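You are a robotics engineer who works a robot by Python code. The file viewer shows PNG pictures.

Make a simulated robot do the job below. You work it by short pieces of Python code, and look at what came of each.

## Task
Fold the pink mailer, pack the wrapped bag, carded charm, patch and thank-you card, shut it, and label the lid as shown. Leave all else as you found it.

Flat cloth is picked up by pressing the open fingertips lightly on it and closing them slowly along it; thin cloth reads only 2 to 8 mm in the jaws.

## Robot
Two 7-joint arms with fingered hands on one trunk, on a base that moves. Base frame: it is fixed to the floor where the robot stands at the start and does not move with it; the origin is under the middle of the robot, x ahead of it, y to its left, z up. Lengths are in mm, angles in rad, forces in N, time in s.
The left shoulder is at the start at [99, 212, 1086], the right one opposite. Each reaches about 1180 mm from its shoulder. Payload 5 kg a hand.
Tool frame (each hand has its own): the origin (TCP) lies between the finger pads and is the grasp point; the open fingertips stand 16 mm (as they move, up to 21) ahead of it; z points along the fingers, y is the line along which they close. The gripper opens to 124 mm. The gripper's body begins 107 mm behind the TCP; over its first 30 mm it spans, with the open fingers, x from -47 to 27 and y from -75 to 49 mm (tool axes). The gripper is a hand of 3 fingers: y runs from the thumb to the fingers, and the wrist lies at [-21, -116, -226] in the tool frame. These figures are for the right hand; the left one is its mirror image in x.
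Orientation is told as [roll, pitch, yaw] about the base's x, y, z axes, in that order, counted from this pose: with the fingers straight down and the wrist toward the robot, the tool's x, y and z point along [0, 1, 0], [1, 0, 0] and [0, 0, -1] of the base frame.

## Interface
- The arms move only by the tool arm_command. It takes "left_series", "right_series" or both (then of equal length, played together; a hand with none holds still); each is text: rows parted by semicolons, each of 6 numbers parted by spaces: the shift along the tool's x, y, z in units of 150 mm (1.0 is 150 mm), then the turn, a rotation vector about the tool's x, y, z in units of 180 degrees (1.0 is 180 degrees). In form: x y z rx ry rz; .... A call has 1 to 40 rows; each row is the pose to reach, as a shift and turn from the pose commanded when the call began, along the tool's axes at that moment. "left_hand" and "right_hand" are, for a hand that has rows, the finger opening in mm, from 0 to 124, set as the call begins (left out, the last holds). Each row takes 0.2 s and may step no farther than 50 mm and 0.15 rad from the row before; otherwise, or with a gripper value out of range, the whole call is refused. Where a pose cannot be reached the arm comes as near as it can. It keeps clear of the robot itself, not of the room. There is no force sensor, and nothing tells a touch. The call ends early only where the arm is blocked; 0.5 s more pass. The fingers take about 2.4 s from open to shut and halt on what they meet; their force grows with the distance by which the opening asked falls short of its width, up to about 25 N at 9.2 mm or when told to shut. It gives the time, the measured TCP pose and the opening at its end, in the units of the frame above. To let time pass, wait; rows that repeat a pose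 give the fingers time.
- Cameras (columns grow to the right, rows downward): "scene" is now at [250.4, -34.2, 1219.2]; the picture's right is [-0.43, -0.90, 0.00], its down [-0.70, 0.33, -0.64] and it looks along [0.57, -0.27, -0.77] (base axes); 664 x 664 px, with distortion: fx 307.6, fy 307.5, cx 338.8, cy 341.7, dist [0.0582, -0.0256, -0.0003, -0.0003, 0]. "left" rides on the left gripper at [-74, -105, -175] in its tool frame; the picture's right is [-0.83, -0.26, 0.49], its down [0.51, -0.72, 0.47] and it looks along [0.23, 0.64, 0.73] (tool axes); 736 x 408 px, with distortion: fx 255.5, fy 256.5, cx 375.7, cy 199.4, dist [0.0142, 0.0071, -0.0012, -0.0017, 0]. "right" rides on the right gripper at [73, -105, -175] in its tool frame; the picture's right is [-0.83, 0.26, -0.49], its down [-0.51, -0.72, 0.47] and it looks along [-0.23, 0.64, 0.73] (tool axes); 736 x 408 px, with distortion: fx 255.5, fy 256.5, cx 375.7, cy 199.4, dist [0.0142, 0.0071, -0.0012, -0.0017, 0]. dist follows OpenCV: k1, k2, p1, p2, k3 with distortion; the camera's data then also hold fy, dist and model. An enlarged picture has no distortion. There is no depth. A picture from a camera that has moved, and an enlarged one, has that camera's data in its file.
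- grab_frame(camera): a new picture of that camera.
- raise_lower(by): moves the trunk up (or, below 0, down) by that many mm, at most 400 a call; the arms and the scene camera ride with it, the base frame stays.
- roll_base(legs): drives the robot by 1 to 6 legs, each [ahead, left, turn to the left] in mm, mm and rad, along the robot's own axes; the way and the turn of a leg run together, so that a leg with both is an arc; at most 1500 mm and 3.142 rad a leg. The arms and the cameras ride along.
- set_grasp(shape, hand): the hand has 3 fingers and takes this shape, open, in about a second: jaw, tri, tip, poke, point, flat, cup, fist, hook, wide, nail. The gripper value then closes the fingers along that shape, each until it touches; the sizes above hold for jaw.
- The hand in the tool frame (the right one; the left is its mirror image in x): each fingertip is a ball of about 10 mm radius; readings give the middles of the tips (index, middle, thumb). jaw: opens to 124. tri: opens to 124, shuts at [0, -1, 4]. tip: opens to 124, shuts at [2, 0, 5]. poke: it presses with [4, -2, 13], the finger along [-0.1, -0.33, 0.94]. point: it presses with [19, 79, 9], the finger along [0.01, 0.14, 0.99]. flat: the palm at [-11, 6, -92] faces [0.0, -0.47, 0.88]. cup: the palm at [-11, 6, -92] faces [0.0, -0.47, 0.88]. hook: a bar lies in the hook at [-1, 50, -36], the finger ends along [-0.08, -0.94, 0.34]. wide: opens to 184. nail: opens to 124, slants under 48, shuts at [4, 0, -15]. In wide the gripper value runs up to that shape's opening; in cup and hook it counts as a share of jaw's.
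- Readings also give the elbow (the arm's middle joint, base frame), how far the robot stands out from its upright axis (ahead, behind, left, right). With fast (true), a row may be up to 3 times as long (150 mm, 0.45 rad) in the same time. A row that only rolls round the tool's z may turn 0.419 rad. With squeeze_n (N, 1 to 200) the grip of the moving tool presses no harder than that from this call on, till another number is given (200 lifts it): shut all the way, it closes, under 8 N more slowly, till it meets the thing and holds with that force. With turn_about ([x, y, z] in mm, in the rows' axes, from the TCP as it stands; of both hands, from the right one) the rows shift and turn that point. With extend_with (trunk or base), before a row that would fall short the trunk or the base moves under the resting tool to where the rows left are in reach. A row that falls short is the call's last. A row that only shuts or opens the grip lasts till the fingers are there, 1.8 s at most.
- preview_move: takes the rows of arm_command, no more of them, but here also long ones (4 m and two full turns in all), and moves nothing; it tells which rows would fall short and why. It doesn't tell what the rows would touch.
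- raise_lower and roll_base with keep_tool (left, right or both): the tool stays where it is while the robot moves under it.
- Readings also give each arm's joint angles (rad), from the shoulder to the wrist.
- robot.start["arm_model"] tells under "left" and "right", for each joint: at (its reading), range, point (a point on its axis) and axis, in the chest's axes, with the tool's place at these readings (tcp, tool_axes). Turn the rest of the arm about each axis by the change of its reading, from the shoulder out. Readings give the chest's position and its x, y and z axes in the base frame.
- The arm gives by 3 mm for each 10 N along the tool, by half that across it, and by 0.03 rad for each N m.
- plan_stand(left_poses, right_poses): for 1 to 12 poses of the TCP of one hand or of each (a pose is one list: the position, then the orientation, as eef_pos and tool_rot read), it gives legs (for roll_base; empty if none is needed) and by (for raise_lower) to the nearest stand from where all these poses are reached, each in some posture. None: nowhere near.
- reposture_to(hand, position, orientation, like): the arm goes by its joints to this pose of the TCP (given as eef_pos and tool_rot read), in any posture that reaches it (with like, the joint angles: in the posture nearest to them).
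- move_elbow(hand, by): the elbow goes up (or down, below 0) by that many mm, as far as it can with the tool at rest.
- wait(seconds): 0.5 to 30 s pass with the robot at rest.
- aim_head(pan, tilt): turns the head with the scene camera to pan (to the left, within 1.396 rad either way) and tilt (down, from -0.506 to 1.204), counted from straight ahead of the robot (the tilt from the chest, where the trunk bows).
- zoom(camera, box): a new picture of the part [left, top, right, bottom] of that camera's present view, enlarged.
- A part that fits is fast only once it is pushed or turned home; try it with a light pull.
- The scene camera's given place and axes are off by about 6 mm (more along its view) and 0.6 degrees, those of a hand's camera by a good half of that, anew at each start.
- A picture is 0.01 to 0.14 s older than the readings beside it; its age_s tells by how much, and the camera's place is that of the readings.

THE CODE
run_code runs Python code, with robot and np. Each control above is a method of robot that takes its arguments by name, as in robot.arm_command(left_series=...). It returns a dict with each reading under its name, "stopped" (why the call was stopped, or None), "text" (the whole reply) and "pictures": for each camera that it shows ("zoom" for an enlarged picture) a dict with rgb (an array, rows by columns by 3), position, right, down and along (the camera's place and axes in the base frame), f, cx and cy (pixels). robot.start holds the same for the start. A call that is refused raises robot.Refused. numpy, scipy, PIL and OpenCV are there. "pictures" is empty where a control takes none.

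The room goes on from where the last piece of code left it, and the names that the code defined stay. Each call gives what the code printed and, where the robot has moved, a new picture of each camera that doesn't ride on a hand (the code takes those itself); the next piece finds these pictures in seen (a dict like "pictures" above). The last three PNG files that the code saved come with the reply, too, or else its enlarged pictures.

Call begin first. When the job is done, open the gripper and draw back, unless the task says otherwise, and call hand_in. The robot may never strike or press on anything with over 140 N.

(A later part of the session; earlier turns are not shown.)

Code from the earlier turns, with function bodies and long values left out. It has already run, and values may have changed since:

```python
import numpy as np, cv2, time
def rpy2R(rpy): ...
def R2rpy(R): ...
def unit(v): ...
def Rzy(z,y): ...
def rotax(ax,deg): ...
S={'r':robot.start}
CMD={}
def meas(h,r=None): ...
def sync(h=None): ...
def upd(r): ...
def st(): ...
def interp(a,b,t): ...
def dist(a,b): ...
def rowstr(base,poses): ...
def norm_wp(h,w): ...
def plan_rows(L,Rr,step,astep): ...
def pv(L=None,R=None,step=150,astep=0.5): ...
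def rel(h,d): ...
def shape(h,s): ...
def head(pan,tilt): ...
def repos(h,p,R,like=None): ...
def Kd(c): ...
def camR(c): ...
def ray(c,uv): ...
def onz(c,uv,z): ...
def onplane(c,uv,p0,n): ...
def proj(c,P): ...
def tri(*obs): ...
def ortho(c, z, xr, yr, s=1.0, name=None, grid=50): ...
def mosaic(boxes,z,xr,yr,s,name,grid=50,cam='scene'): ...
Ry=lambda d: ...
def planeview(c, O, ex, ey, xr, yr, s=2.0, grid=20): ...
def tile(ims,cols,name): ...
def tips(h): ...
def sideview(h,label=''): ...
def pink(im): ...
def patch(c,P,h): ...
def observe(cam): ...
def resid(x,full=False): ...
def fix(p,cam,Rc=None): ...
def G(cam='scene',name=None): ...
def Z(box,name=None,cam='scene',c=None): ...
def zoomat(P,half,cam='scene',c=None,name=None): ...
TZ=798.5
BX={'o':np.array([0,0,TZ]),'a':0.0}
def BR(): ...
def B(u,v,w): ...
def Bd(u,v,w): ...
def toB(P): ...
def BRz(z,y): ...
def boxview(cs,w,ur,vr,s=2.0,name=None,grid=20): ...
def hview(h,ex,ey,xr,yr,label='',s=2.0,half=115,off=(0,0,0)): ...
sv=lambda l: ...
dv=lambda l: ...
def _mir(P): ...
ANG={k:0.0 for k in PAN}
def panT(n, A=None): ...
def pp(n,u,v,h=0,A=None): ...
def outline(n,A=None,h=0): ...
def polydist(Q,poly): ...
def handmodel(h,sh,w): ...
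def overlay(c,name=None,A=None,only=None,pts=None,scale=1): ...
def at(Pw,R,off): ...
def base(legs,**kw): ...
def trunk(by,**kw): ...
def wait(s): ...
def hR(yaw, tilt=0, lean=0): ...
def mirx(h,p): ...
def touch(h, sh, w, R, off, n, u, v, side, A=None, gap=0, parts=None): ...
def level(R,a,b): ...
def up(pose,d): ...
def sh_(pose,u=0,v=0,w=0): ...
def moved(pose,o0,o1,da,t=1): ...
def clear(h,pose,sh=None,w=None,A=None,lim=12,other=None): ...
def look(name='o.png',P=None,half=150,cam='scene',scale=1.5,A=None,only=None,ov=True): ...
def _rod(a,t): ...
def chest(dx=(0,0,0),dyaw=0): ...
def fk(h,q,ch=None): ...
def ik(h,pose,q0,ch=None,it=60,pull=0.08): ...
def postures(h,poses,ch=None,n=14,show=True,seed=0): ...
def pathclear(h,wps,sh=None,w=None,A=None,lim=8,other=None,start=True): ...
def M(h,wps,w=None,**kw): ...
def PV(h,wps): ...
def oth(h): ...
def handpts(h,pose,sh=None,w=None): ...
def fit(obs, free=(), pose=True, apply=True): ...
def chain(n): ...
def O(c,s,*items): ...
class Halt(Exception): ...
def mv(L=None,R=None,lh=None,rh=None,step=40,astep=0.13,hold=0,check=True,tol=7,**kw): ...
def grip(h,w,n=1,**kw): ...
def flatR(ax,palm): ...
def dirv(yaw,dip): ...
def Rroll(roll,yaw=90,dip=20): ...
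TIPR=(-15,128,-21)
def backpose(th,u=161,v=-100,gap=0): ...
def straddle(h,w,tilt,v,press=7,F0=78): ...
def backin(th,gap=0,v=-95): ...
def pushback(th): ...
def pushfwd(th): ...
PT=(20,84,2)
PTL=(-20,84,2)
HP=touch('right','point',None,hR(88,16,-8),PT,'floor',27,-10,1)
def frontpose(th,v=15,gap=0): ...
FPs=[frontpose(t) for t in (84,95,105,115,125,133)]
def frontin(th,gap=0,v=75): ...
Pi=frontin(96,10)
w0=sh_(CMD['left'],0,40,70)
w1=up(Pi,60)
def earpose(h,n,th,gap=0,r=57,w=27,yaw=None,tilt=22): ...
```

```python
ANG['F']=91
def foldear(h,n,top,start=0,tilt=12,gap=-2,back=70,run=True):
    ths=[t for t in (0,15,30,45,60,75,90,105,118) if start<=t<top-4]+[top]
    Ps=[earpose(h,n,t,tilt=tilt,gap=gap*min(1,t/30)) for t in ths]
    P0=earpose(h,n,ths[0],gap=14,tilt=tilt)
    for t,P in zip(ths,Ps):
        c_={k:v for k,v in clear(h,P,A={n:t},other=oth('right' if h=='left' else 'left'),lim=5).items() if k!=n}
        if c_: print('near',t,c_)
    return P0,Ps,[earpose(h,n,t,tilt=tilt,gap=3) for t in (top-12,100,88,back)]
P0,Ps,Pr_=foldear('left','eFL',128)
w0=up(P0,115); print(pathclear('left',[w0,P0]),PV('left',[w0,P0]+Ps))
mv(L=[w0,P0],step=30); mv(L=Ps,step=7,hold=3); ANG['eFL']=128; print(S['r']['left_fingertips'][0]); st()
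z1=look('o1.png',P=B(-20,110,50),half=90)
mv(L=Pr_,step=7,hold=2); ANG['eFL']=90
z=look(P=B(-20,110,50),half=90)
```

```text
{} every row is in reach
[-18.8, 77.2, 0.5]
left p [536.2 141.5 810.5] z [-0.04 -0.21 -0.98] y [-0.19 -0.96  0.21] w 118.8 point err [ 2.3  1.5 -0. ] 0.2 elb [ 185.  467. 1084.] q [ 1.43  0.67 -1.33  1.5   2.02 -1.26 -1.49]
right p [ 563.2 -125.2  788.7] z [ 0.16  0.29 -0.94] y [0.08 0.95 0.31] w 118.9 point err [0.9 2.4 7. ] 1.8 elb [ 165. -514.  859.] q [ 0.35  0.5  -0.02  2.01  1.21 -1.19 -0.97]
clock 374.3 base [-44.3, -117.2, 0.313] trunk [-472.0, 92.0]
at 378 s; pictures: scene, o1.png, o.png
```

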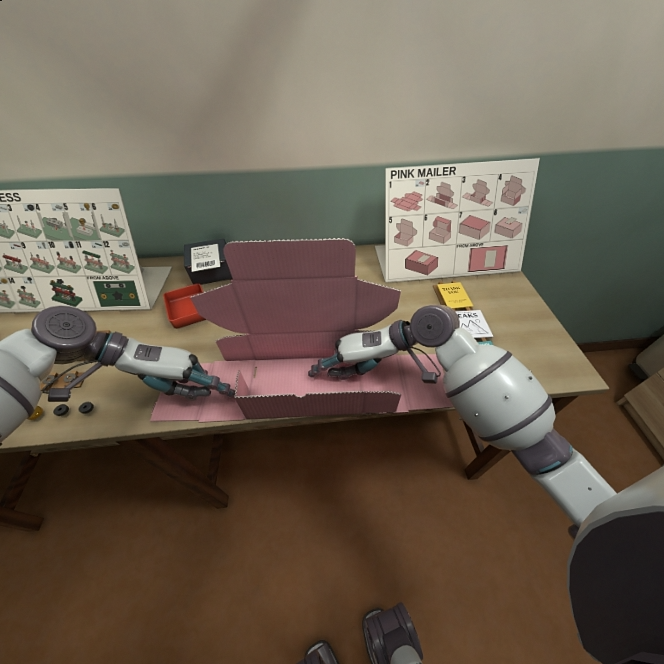

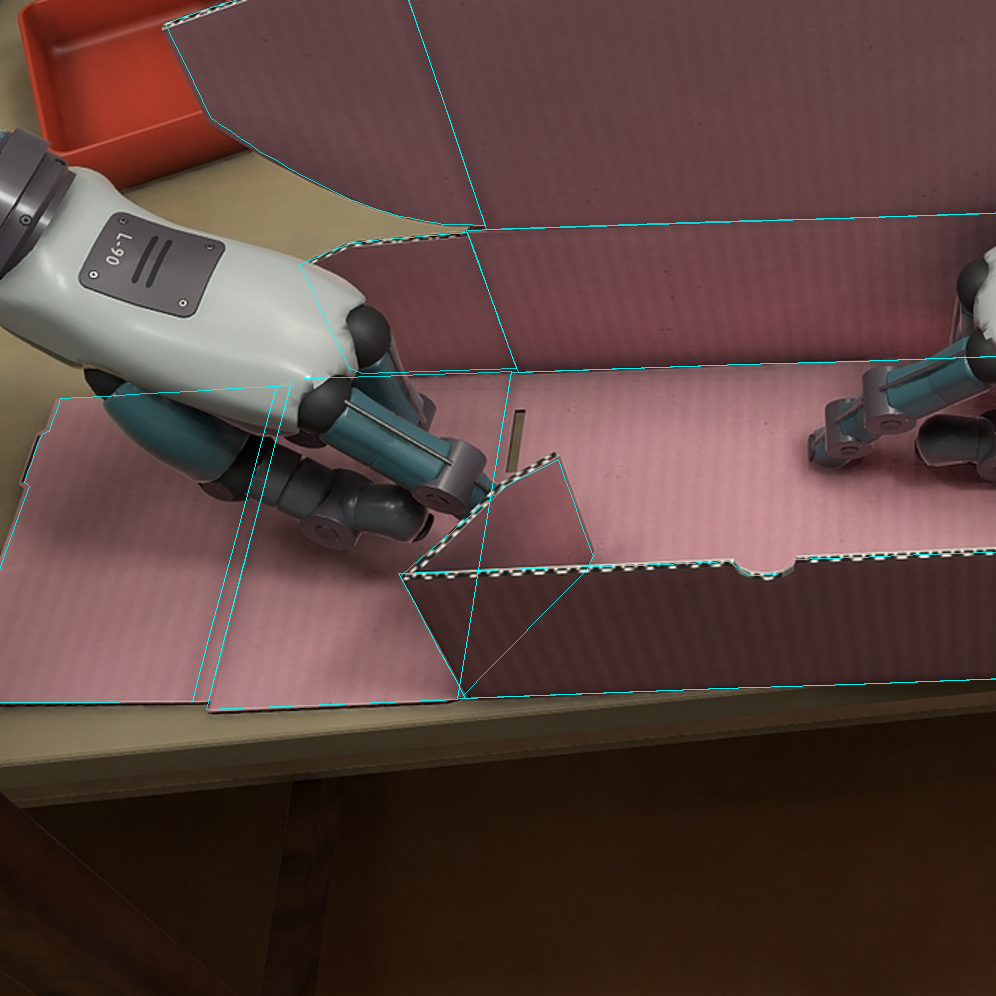

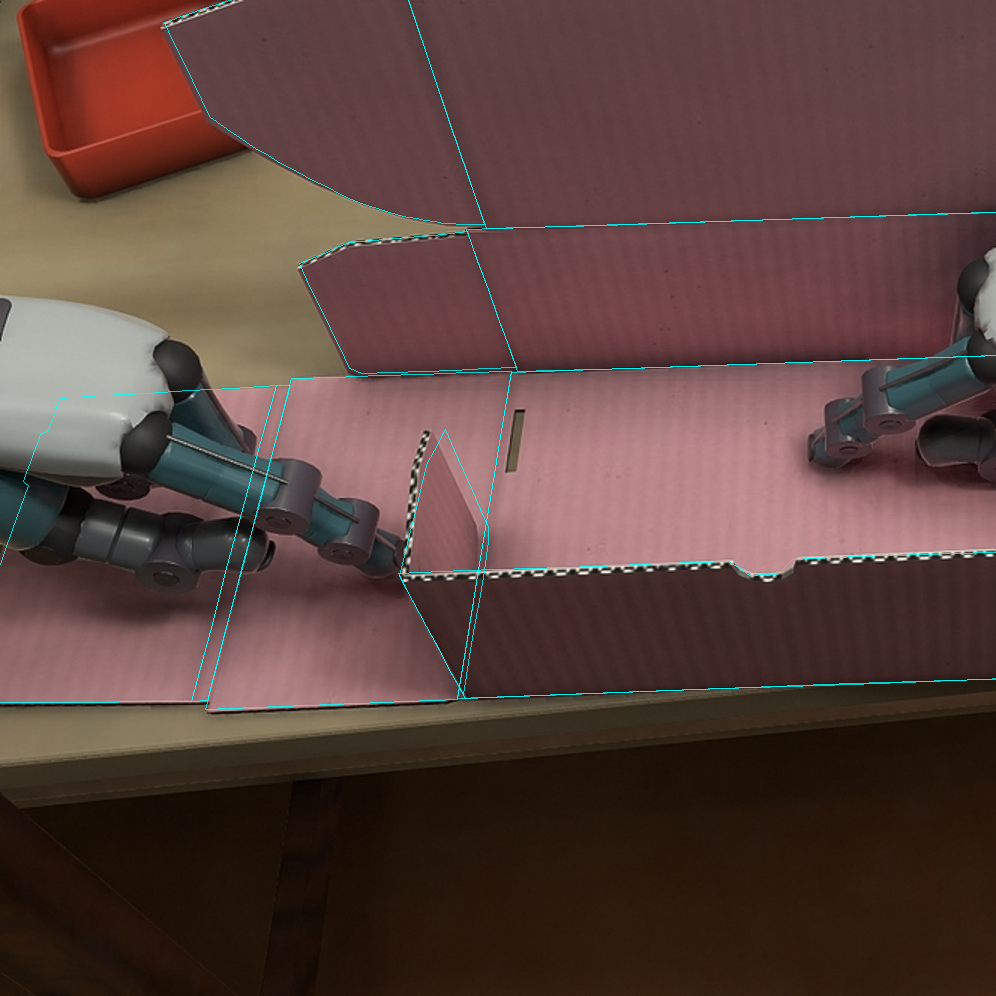

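```python
P0,Ps,Pr_=foldear('left','eFL',133,start=75)
mv(L=Ps,step=7,hold=3); mv(L=Pr_,step=7,hold=1); ANG['eFL']=90
P0,Ps,Pr_=foldear('left','eBL',135)
w0=sh_(CMD['left'],0,65,15); w1=sh_(P0,0,45,15)
print(pathclear('left',[w0,w1,P0]),PV('left',[w0,w1,P0]+Ps))
mv(L=[w0,w1,P0],step=30); st(); mv(L=Ps,step=7,hold=3); ANG['eBL']=135
z1=look('o1.png',P=B(0,110,50),half=90)
mv(L=Pr_,step=7,hold=2); ANG['eBL']=90
z=look(P=B(0,110,50),half=90)
```

```text
{} every row is in reach
left p [668.1 222.7 812.1] z [-0.03 -0.2  -0.98] y [-0.13 -0.97  0.2 ] w 0.0 point err [ 1.5 -0.9  1.2] 0.4 elb [ 278.  398. 1098.] q [ 1.53  0.45 -1.29  0.92  2.07 -1.46 -1.71]
right p [ 563.5 -125.3  788.6] z [ 0.16  0.29 -0.94] y [0.08 0.95 0.31] w 119.0 point err [1.2 2.3 6.9] 1.8 elb [ 164. -516.  862.] q [ 0.35  0.5  -0.02  2.01  1.21 -1.19 -0.98]
clock 387.6 base [-44.3, -117.2, 0.313] trunk [-472.0, 92.0]
at 397 s; pictures: scene, o1.png, o.png
```

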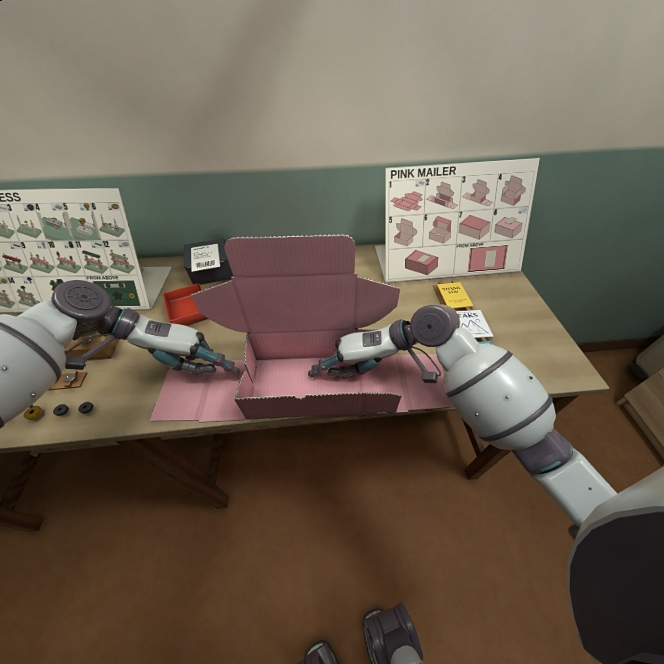

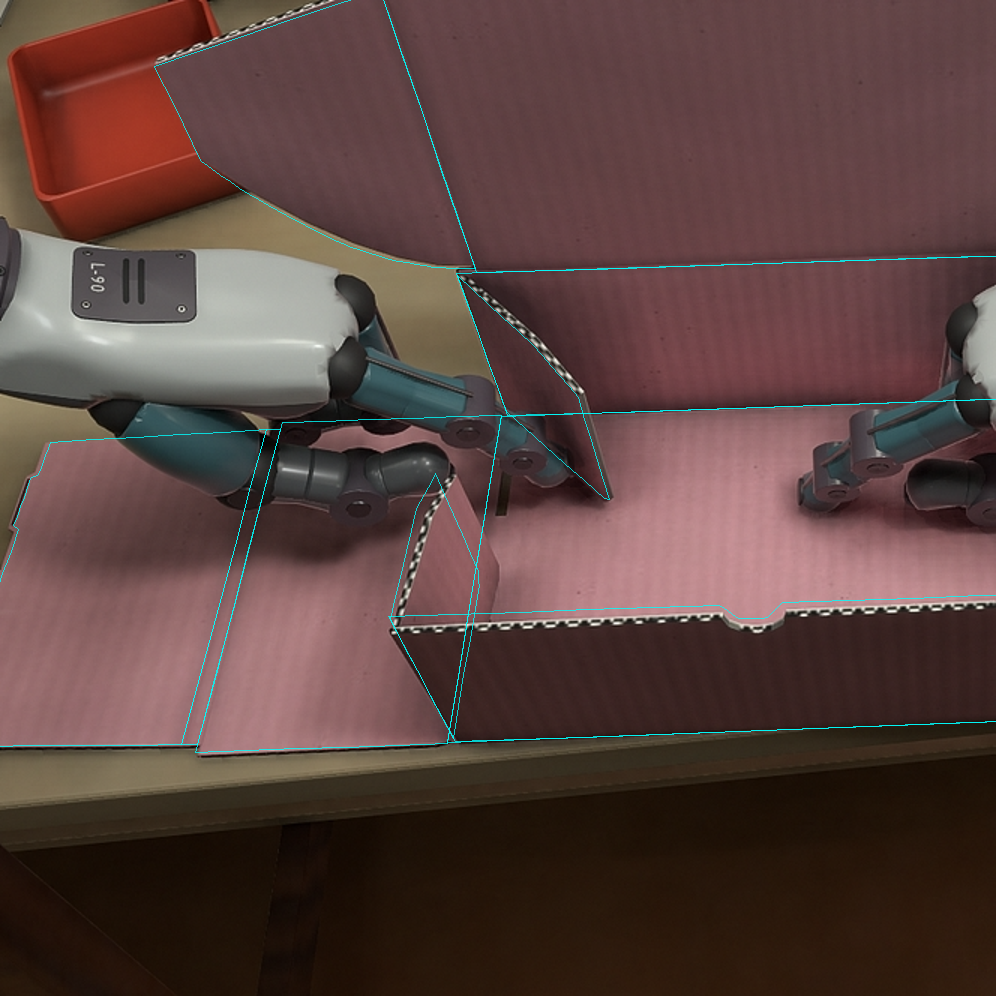

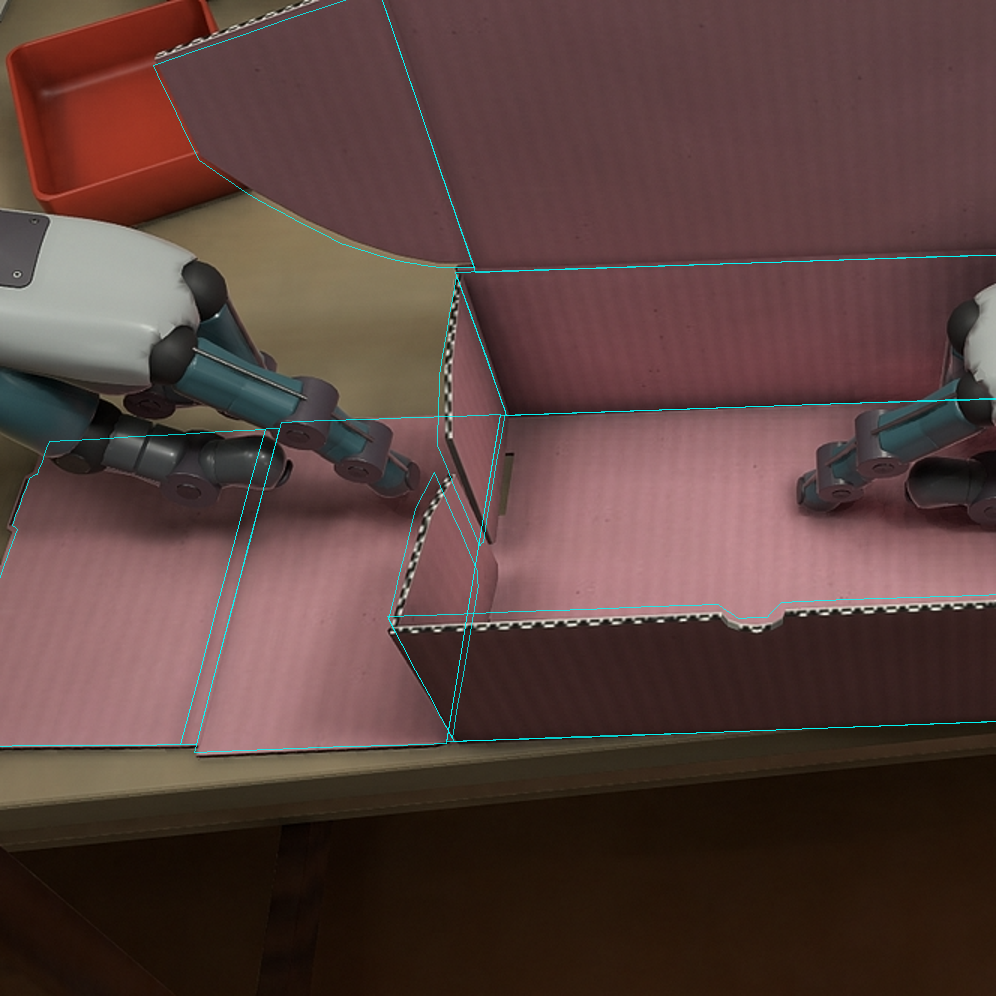

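```python
fit(O(z,1.5,('eFL',-156.6,198.3,452,476),('eBL',156.6,198.3,450,436),('F',-175,125.5,394,630),('F',-165,0,757,629),('wL',288,205,156,60)),['F','B','eFL','eBL'],pose=False)
def earin(h,n,th,gap=0,r=42):
    sg=1 if n[2]=='L' else -1; fb=1 if n[1]=='B' else -1
    return touch(h,'point',None,hR(-sg*(85 if fb<0 else 70),-3,0 if fb<0 else 8*sg),PTL if h=='left' else PT,n,fb*(78+78),sg*(125.5+r),1,{n:th},gap=gap,parts=('index',))
def nudge(h,n,to=89.5):
    Pi=earin(h,n,ANG[n],8); w1=up(Pi,45)
    w0=(CMD[h][0]+np.array([0,0,max(0,w1[0][2]-CMD[h][0][2])]),CMD[h][1])
    print(n,clear(h,Pi,lim=6),clear(h,earin(h,n,to),A={n:to},lim=6),pathclear(h,[w0,w1,Pi],lim=3))
    M(h,[w0,w1,Pi],step=30); M(h,[earin(h,n,ANG[n]),earin(h,n,to)],step=3,hold=1); M(h,[Pi,w1],step=12); ANG[n]=to
mv(L=[sh_(CMD['left'],-15,10,0)])
nudge('left','eFL'); nudge('left','eBL')
z=look(P=B(0,110,50),half=90)
```

```text
o [523.2 -32.9 798.5] a -2.74 {'F': np.float64(88.2), 'B': np.float64(87.6), 'eFL': np.float64(96.5), 'eBL': np.float64(94.1)} res [0.2 1.2 3.1 1.7 0.9]
eFL {} {'eFL': (-0.1, 'index')} {}
eBL {} {'eBL': (-0.1, 'index')} {}
at 408 s; pictures: scene, o.png
```

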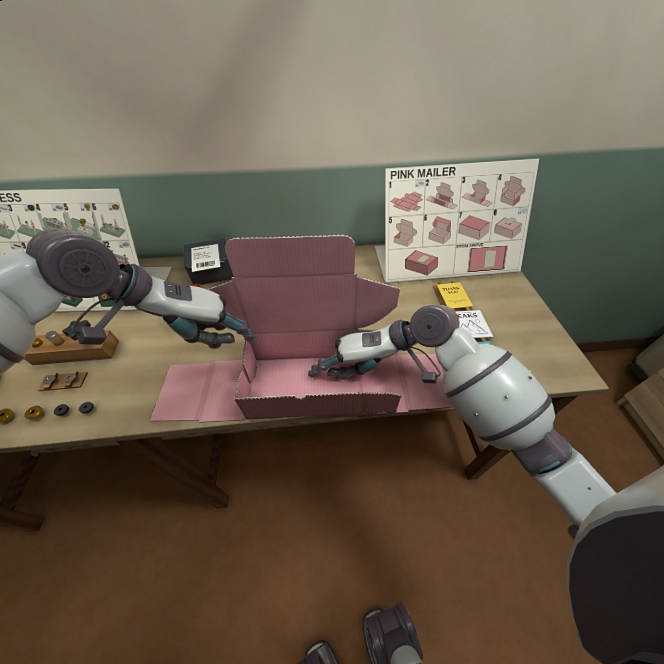

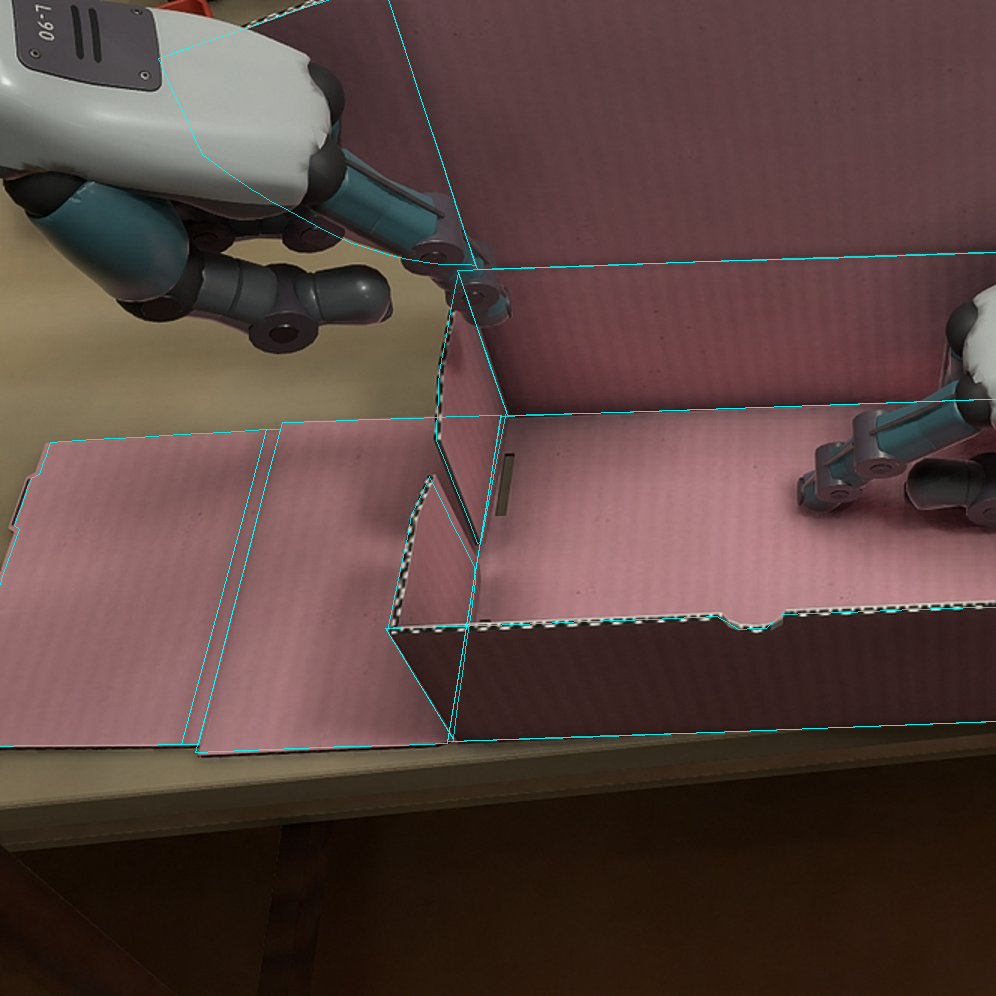

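```python
mv(R=[up(HP,15)],step=8); mv(R=[sh_(HP,-15,-60,50),sh_(HP,-25,-220,90)],step=30)
def holdpose(h,u,v,tilt=13,yaw=82,lean=-6):
    sg=1 if h=='right' else -1
    return touch(h,'point',None,hR(yaw*sg,tilt,lean*sg),PT if h=='right' else PTL,'floor',u,v,1)
HL=holdpose('left',0,-35)
w1=up(HL,115)
print(clear('left',HL,A={'eFR':134,'eBR':134},lim=25),pathclear('left',[w1,HL]))
mv(L=[w1,up(HL,12)],step=25); mv(L=[up(HL,-11)],step=5,hold=1); st()
P0,Ps,Pr_=foldear('right','eFR',134)
w0=up(P0,115); print(pathclear('right',[w0,P0]),PV('right',[w0,P0]+Ps))
mv(R=[w0,P0],step=30); mv(R=Ps,step=7,hold=3); ANG['eFR']=134
z1=look('o1.png',P=B(0,-110,50),half=100)
mv(R=Pr_,step=7,hold=2); ANG['eFR']=90
z=look(P=B(0,-110,50),half=100)
```

```text
{'floor': (-0.0, 'index'), 'eFL': (0.2, 'thumb'), 'eBL': (15.4, 'thumb'), 'table': (2.8, 'index')} {'eFL': (0.2, 'thumb', '22/22'), 'floor': (-0.0, 'index', '22/22'), 'table': (2.8, 'index', '22/22')}
left p [534.8  17.1 791. ] z [ 0.12 -0.24 -0.96] y [ 0.1  -0.96  0.25] w 0.0 point err [1.3 0.7 5.6] 1.5 elb [ 174.  455. 1048.] q [ 1.34  0.66 -1.37  1.74  1.76 -0.8  -1.09]
right p [ 525.3 -344.7  884.6] z [ 0.16  0.26 -0.95] y [0.08 0.96 0.27] w 119.3 point err [-1.6  1.4  0.9] 0.3 elb [  95. -632.  933.] q [ 0.07  0.69  0.49  2.11  1.6  -1.39 -1.1 ]
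clock 417.0 base [-44.3, -117.2, 0.313] trunk [-472.0, 92.0]
{} right hand would fall short: row 1 (row 1: joint 4 at its end (1 is at the shoulder); short by 5.0 mm and 0.017 rad; another posture of the arm reaches the last pose; with extend_with the robot looks for a place from which the rows are in reach)
left p [534.7  15.3 790.9] z [ 0.12 -0.25 -0.96] y [ 0.09 -0.96  0.26] w 0.0 point err [ 1.2 -1.1  5.5] 2.0 elb [ 171.  455. 1047.] q [ 1.34  0.66 -1.36  1.74  1.77 -0.8  -1.1 ]
right p [ 400.1 -296.7  925.3] z [ 0.08  0.19 -0.98] y [0.37 0.9  0.21] w 119.3 point err [0. 0. 0.] 0.0 elb [  -6. -616.  931.] q [-0.14  0.56  0.6   2.51  1.38 -1.37 -0.61]
clock 418.6 base [-44.3, -117.3, 0.313] trunk [-472.0, 92.0]
Traceback (most recent call last):
  File "code67", line 12, in <module>
    mv(R=[w0,P0],step=30); mv(R=Ps,step=7,hold=3); ANG['eFR']=134
    ~~^^^^^^^^^^^^^^^^^^^
Halt: STOPPED None ['right hand out of reach, approached as far as the arm can: row 5 (row 5: joint 4 at its end (1 is at the shoulder); short by 5.0 mm and 0.017 rad)']
at 419 s; pictures: scene
```

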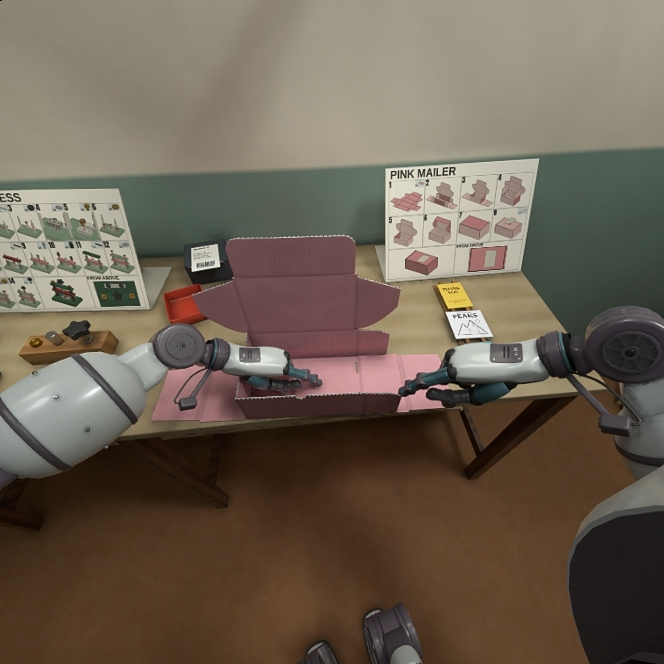

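```python
print(pathclear('right',[P0]),PV('right',[P0]+Ps))
mv(R=[P0],step=30); mv(R=Ps,step=7,hold=3); ANG['eFR']=134
z1=look('o1.png',P=B(0,-20,50),half=130)
mv(R=Pr_,step=7,hold=2); ANG['eFR']=90
z=look(P=B(0,-110,50),half=100)
```

```text
{} every row is in reach
at 431 s; pictures: scene, o1.png, o.png
```

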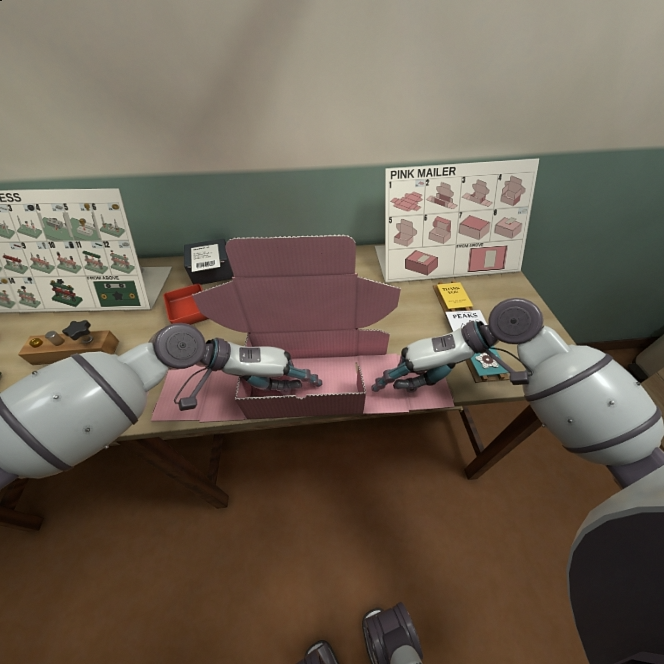

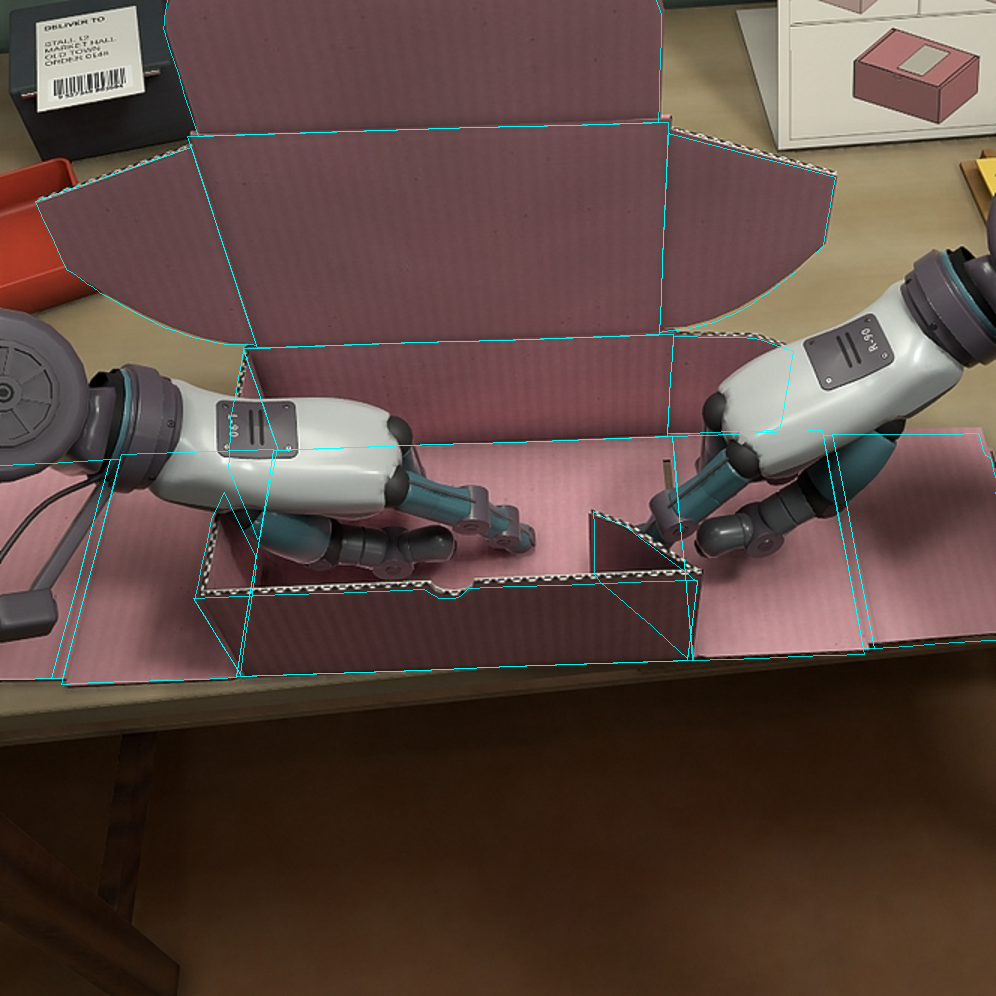

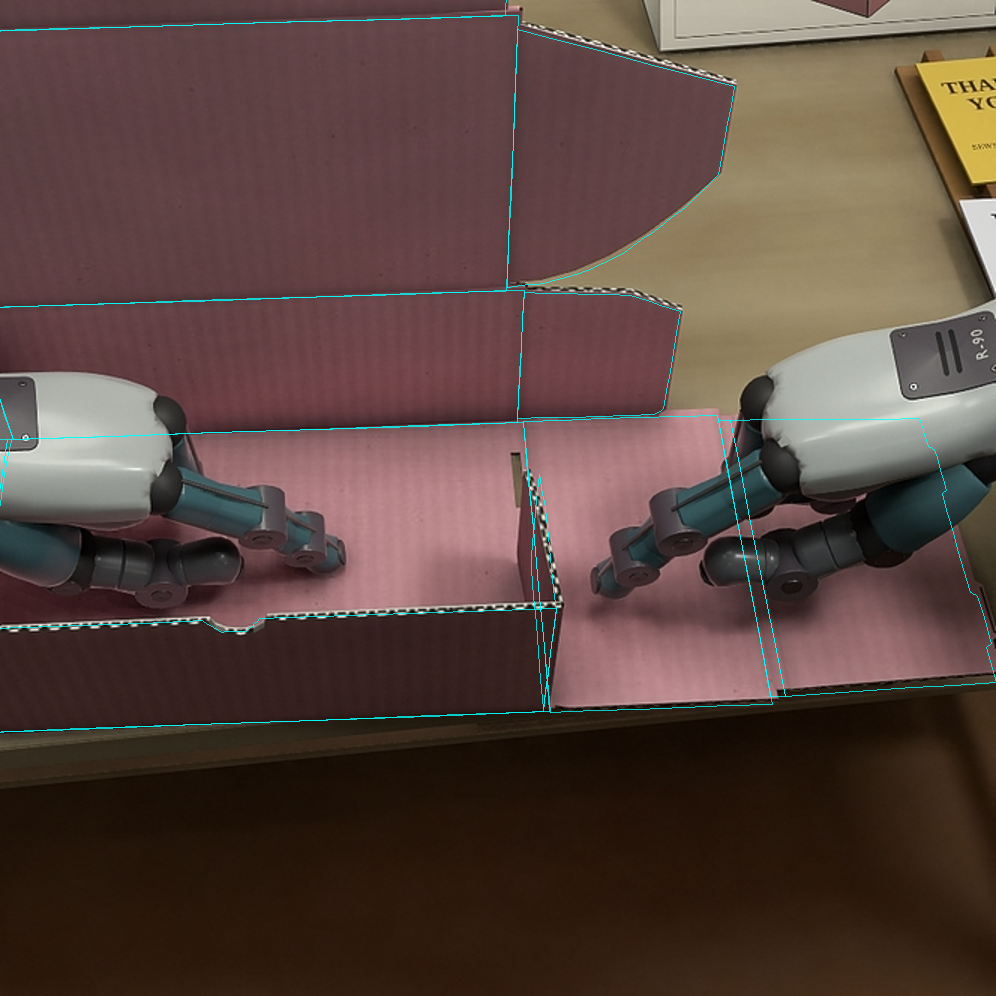

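```python
ANG['eFR']=96; BX['a']+=0.4
P0,Ps,Pr_=foldear('right','eBR',134)
w0=sh_(CMD['right'],0,-65,15); w1=sh_(P0,0,-45,15)
print(pathclear('right',[w0,w1,P0]),PV('right',[w0,w1,P0]+Ps))
mv(R=[w0,w1,P0],step=30); mv(R=Ps,step=7,hold=3); ANG['eBR']=134
mv(R=Pr_,step=7,hold=2); ANG['eBR']=93
z=look(P=B(0,-110,50),half=100)
```

```text
{} every row is in reach
at 444 s; pictures: scene, o.png
```

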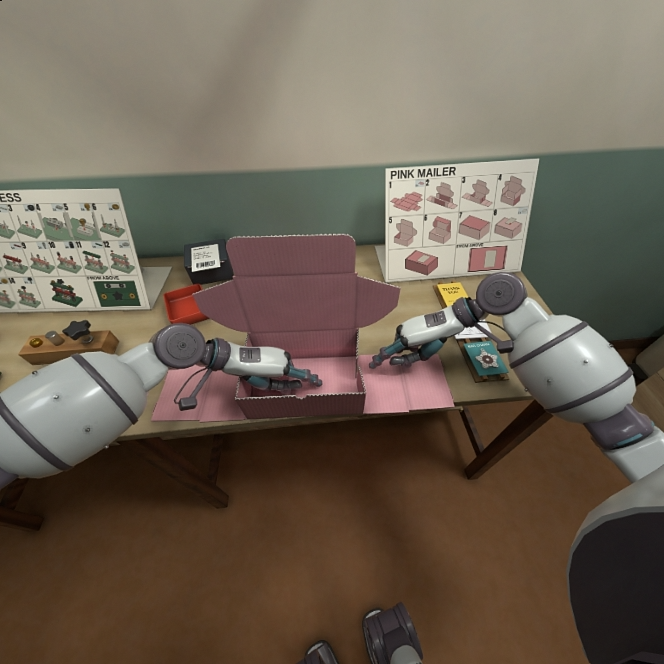

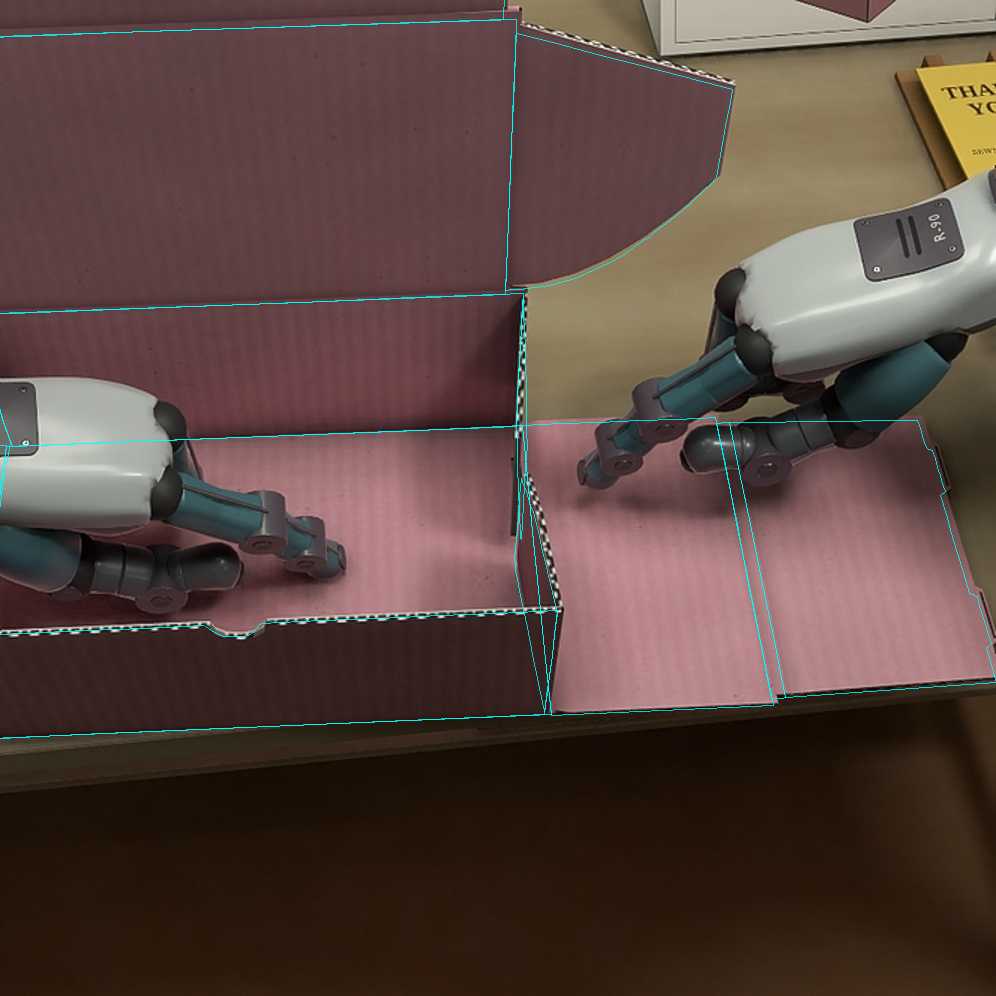

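```python
BX['o']=BX['o']+np.array([0.3,-1.0,0]); ANG['eFR']=96.5; ANG['eBR']=94.5
mv(R=[sh_(CMD['right'],-15,-10,0)])
nudge('right','eBR'); nudge('right','eFR')
# right finger onto the right outer panel, both press lightly and drag
HR_=touch('right','point',None,hR(80,16,0),PT,'oR',15,-165,1)
w1=up(HR_,100); print(pathclear('right',[w1,HR_],other=oth('left')),PV('right',[w1,HR_]))
mv(R=[w1,up(HR_,12)],step=25); mv(R=[up(HR_,-5)],L=[up(HL,-5)],step=5,hold=1)
o0=BX['o'].copy(); o1=np.array([484,-35,TZ]); da=1.6-BX['a']
L0,Rr0=CMD['left'],CMD['right']; ts=np.linspace(0,1,10)[1:]
mv(L=[moved(L0,o0,o1,da,t) for t in ts],R=[moved(Rr0,o0,o1,da,t) for t in ts],hold=1)
BX['o']=o1; BX['a']+=da
z=look(P=B(0,0,50),half=190)
```

```text
eBR {} {'eBR': (-0.1, 'index')} {}
eFR {} {'eFR': (-0.1, 'index')} {}
{'oR': (-0.0, 'index', '17/17'), 'table': (2.8, 'index', '17/17')} every row is in reach
at 461 s; pictures: scene, o.png
```

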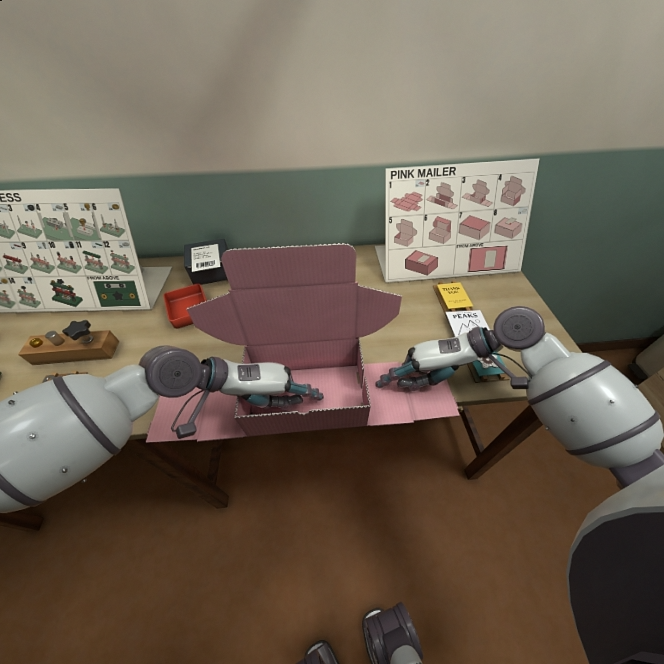

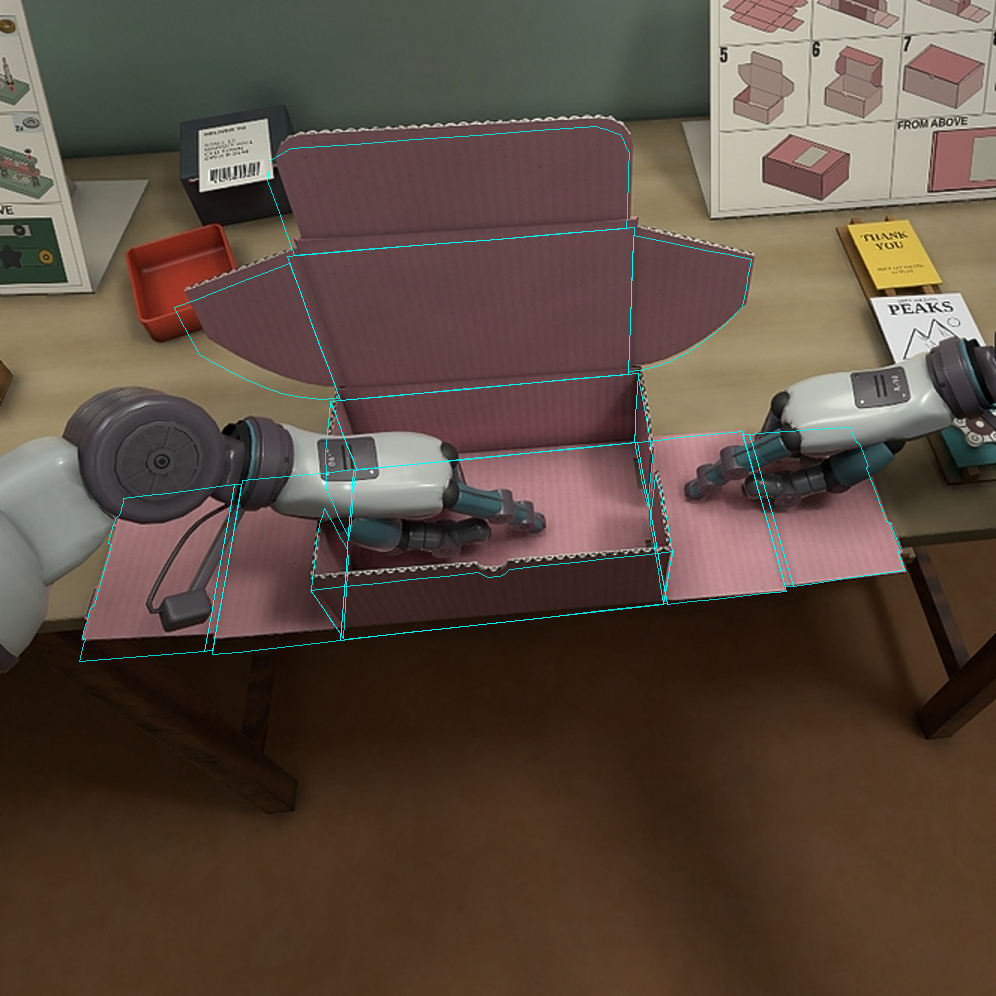

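```python
mv(L=[sh_(CMD['left'],-6,0,0)],R=[CMD['right']],step=2,hold=1)
mv(R=[up(CMD['right'],20)],step=8); mv(R=[sh_(CMD['right'],-30,-170,110)],step=30)
z=look(P=B(0,0,50),half=190)
```

```text
at 466 s; pictures: scene, o.png
```

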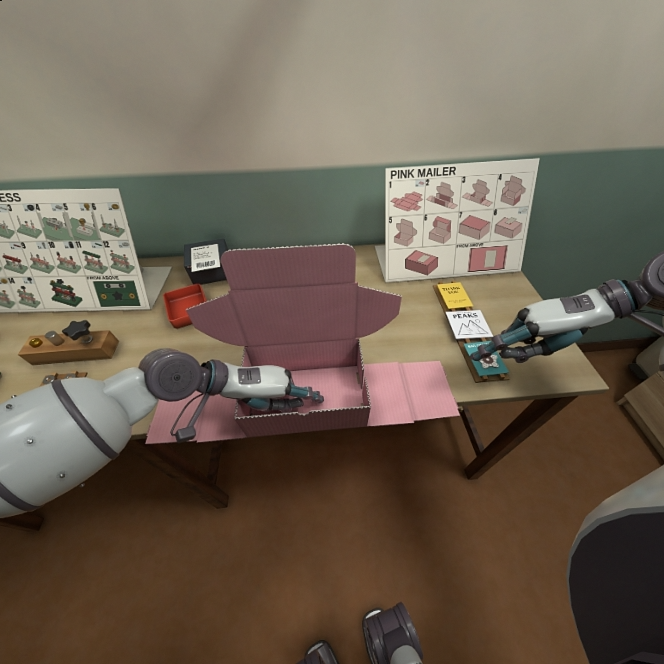

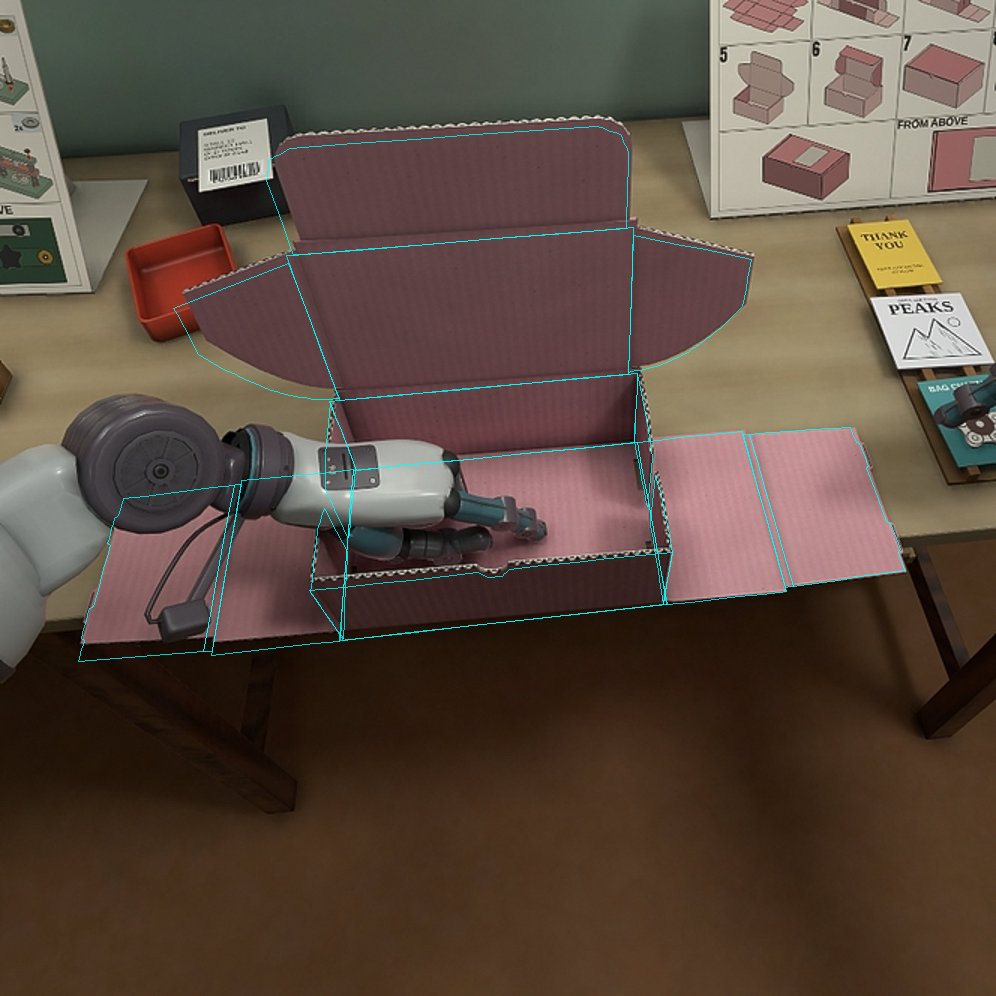

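```python
fit(O(z,1.5,('iR',-72,-326.7,906,571),('iR',72,-326.7,855,428),('oR',78.5,-226,745,432),('oR',-78.5,-226,787,590),('iL',-72,326.7,82,642),('F',-165,0,492,572),('F',-175,125.5,313,578),('wL',288,205,184,292),('wR',288,-205,754,255)),['F','B'])
print('table edge u at v=-305:',toB([436.5+0.028*340,-340,TZ]),toB([436.5-0.028*270,270,TZ]))
mv(L=[up(CMD['left'],20)],step=8); mv(L=[sh_(CMD['left'],0,0,110)],step=30)
shape('left','jaw'); grip('left',22)
def jawhold(h,u,v,press=4):
    sg=1 if h=='right' else -1; tp=np.array(S['r'][h+'_fingertips'])
    return touch(h,'jaw',None,hR(78*sg,0,-6*sg),(0,0,4),'floor',u,v,1,gap=-press)
HL=jawhold('left',-5,62)
print(clear('left',HL,lim=25),pathclear('left',[up(HL,120),HL]))
mv(L=[up(HL,120),up(HL,15)],step=25); mv(L=[HL],step=5,hold=1); print(meas('left')[0]-HL[0])
shape('right','flat'); print(S['r']['right_fingertips'])
def sideA(s,al,be): return {'o'+s:al,'s'+s:be/2,'i'+s:be/2}
def sidepose(h,al,be,u,r,yaw,dip,gap=0):
    s='R' if h=='right' else 'L'; sg=1 if h=='right' else -1
    R=flatR(dirv(yaw*sg,dip),(0,0,-1))
    return touch(h,'flat',None,R,mirx(h,TIPR),'i'+s,u,-sg*(232.3+r),-1,sideA(s,al,be),gap=gap)
SP=[(0,0,-60,76,78,18),(6,6,-60,76,78,18),(14,14,-58,74,78,18),(24,24,-40,72,80,18),(38,28,-12,70,84,18),(55,28,8,68,86,20),(72,28,12,68,86,22),(90,30,12,68,86,25),(90,50,12,68,86,30),(90,70,12,68,86,38),(90,90,12,68,86,46),(90,108,12,71,86,56),(90,124,12,74,86,66),(90,138,12,77,86,74)]
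RP=[sidepose('right',*a) for a in SP]
for a,P in zip(SP,RP): print(a[:2],toB(P[0]+P[1]@np.array(TIPR)).round(),clear('right',P,A=sideA('R',*a[:2]),other=oth('left'),lim=15))
pre=sh_(RP[0],-22,-35,-4); w1=sh_(pre,-10,-30,70)
print(pathclear('right',[w1,pre,sh_(RP[0],0,0,-5)]),PV('right',[w1,pre]+RP))
```

```text
o [490.2 -36.3 798.5] a 0.12 {'F': np.float64(87.6), 'B': np.float64(86.6)} res [1.1 0.1 1.6 0.7 0.4 1.8 2.1 0.1 0.4]
table edge u at v=-305: [ -44.849 -303.631    0.   ] [-60.674 306.403   0.   ]
{'floor': (-4.0, 'index'), 'eFL': (6.3, 'thumb'), 'eBL': (21.9, 'thumb'), 'table': (-1.2, 'index')} {'eFL': (6.3, 'thumb', '13/13'), 'floor': (-4.0, 'index', '13/13'), 'table': (-1.2, 'index', '13/13')}
!! off left [-0.2 -1.8  7.2] 0.5
[-0.208 -1.824  7.225]
[[15.8, 115.9, -27.0], [-15.9, 121.4, -13.9], [52.8, 67.8, -57.6]]
(0, 0) [ -60. -308.  -23.] {'iR': (-0.1, 'middle'), 'table': (4.6, 'middle')}
(6, 6) [ -60. -310.   10.] {'iR': (-0.2, 'middle'), 'table': (5.0, 'middle')}
(14, 14) [ -58. -300.   51.] {'iR': (-0.0, 'middle')}
(24, 24) [ -40. -279.   91.] {'iR': (-0.0, 'index')}
(38, 28) [ -12. -243.  128.] {'iR': (0.0, 'middle')}
(55, 28) [   8. -203.  154.] {'iR': (0.0, 'middle')}
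(72, 28) [  12. -157.  169.] {'iR': (0.0, 'middle')}
(90, 30) [  12. -103.  170.] {'iR': (-0.0, 'middle')}
(90, 50) [ 12. -83. 159.] {'iR': (0.0, 'middle')}
(90, 70) [ 12. -66. 142.] {'iR': (0.0, 'middle')}
(90, 90) [ 12. -56. 120.] {'iR': (-0.0, 'middle')}
(90, 108) [ 12. -50.  97.] {'iR': (0.0, 'middle')}
(90, 124) [ 12. -51.  76.] {'iR': (-0.0, 'middle')}
(90, 138) [ 12. -57.  56.] {'iR': (0.0, 'middle')}
{'iR': (3.5, 'middle', '28/28'), 'table': (4.6, 'middle', '28/28')} every row is in reach
at 475 s; pictures: scene
```

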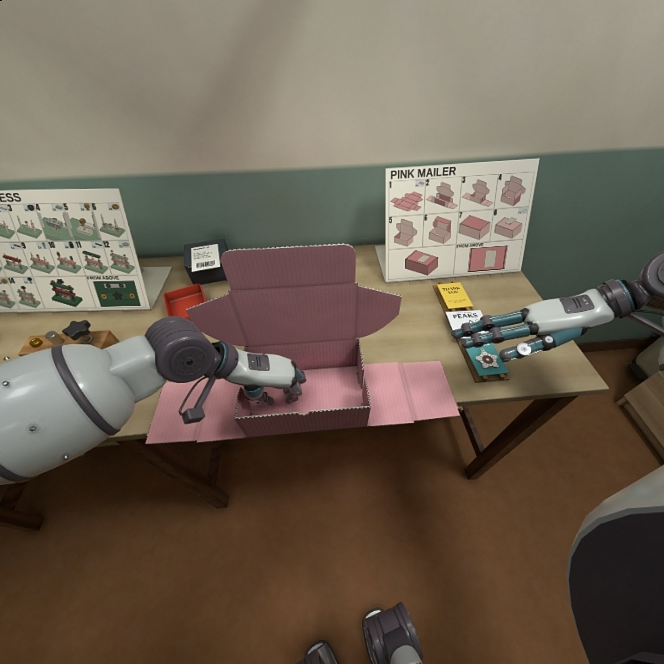

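```python
mv(R=[w1,pre],step=30); mv(R=[sh_(RP[0],-1,0,-5)],step=10); st()
mv(R=RP[:6],step=9,hold=1); ANG.update(sideA('R',55,28))
z=look(P=B(0,-130,70),half=130)
```

```text
left p [486.4  24.7 820. ] z [ 0.1   0.01 -0.99] y [ 0.21 -0.98  0.01] w 23.6 jaw err [ 1.7 -0.9  5.5] 0.5 elb [ 182.  480. 1098.] q [ 1.48  0.71 -1.5   1.98  1.34 -0.86 -0.53]
right p [ 391.1 -456.4  714.3] z [ 0.05  0.26 -0.96] y [0.2  0.94 0.26] w 0.1 flat err [ 0.1  0.4 -1.8] 0.2 elb [ -60. -588.  925.] q [-0.22  0.45  0.64  1.93  1.6  -1.45 -1.46]
clock 479.1 base [-44.3, -117.2, 0.313] trunk [-472.0, 92.0]
at 486 s; pictures: scene, o.png
```

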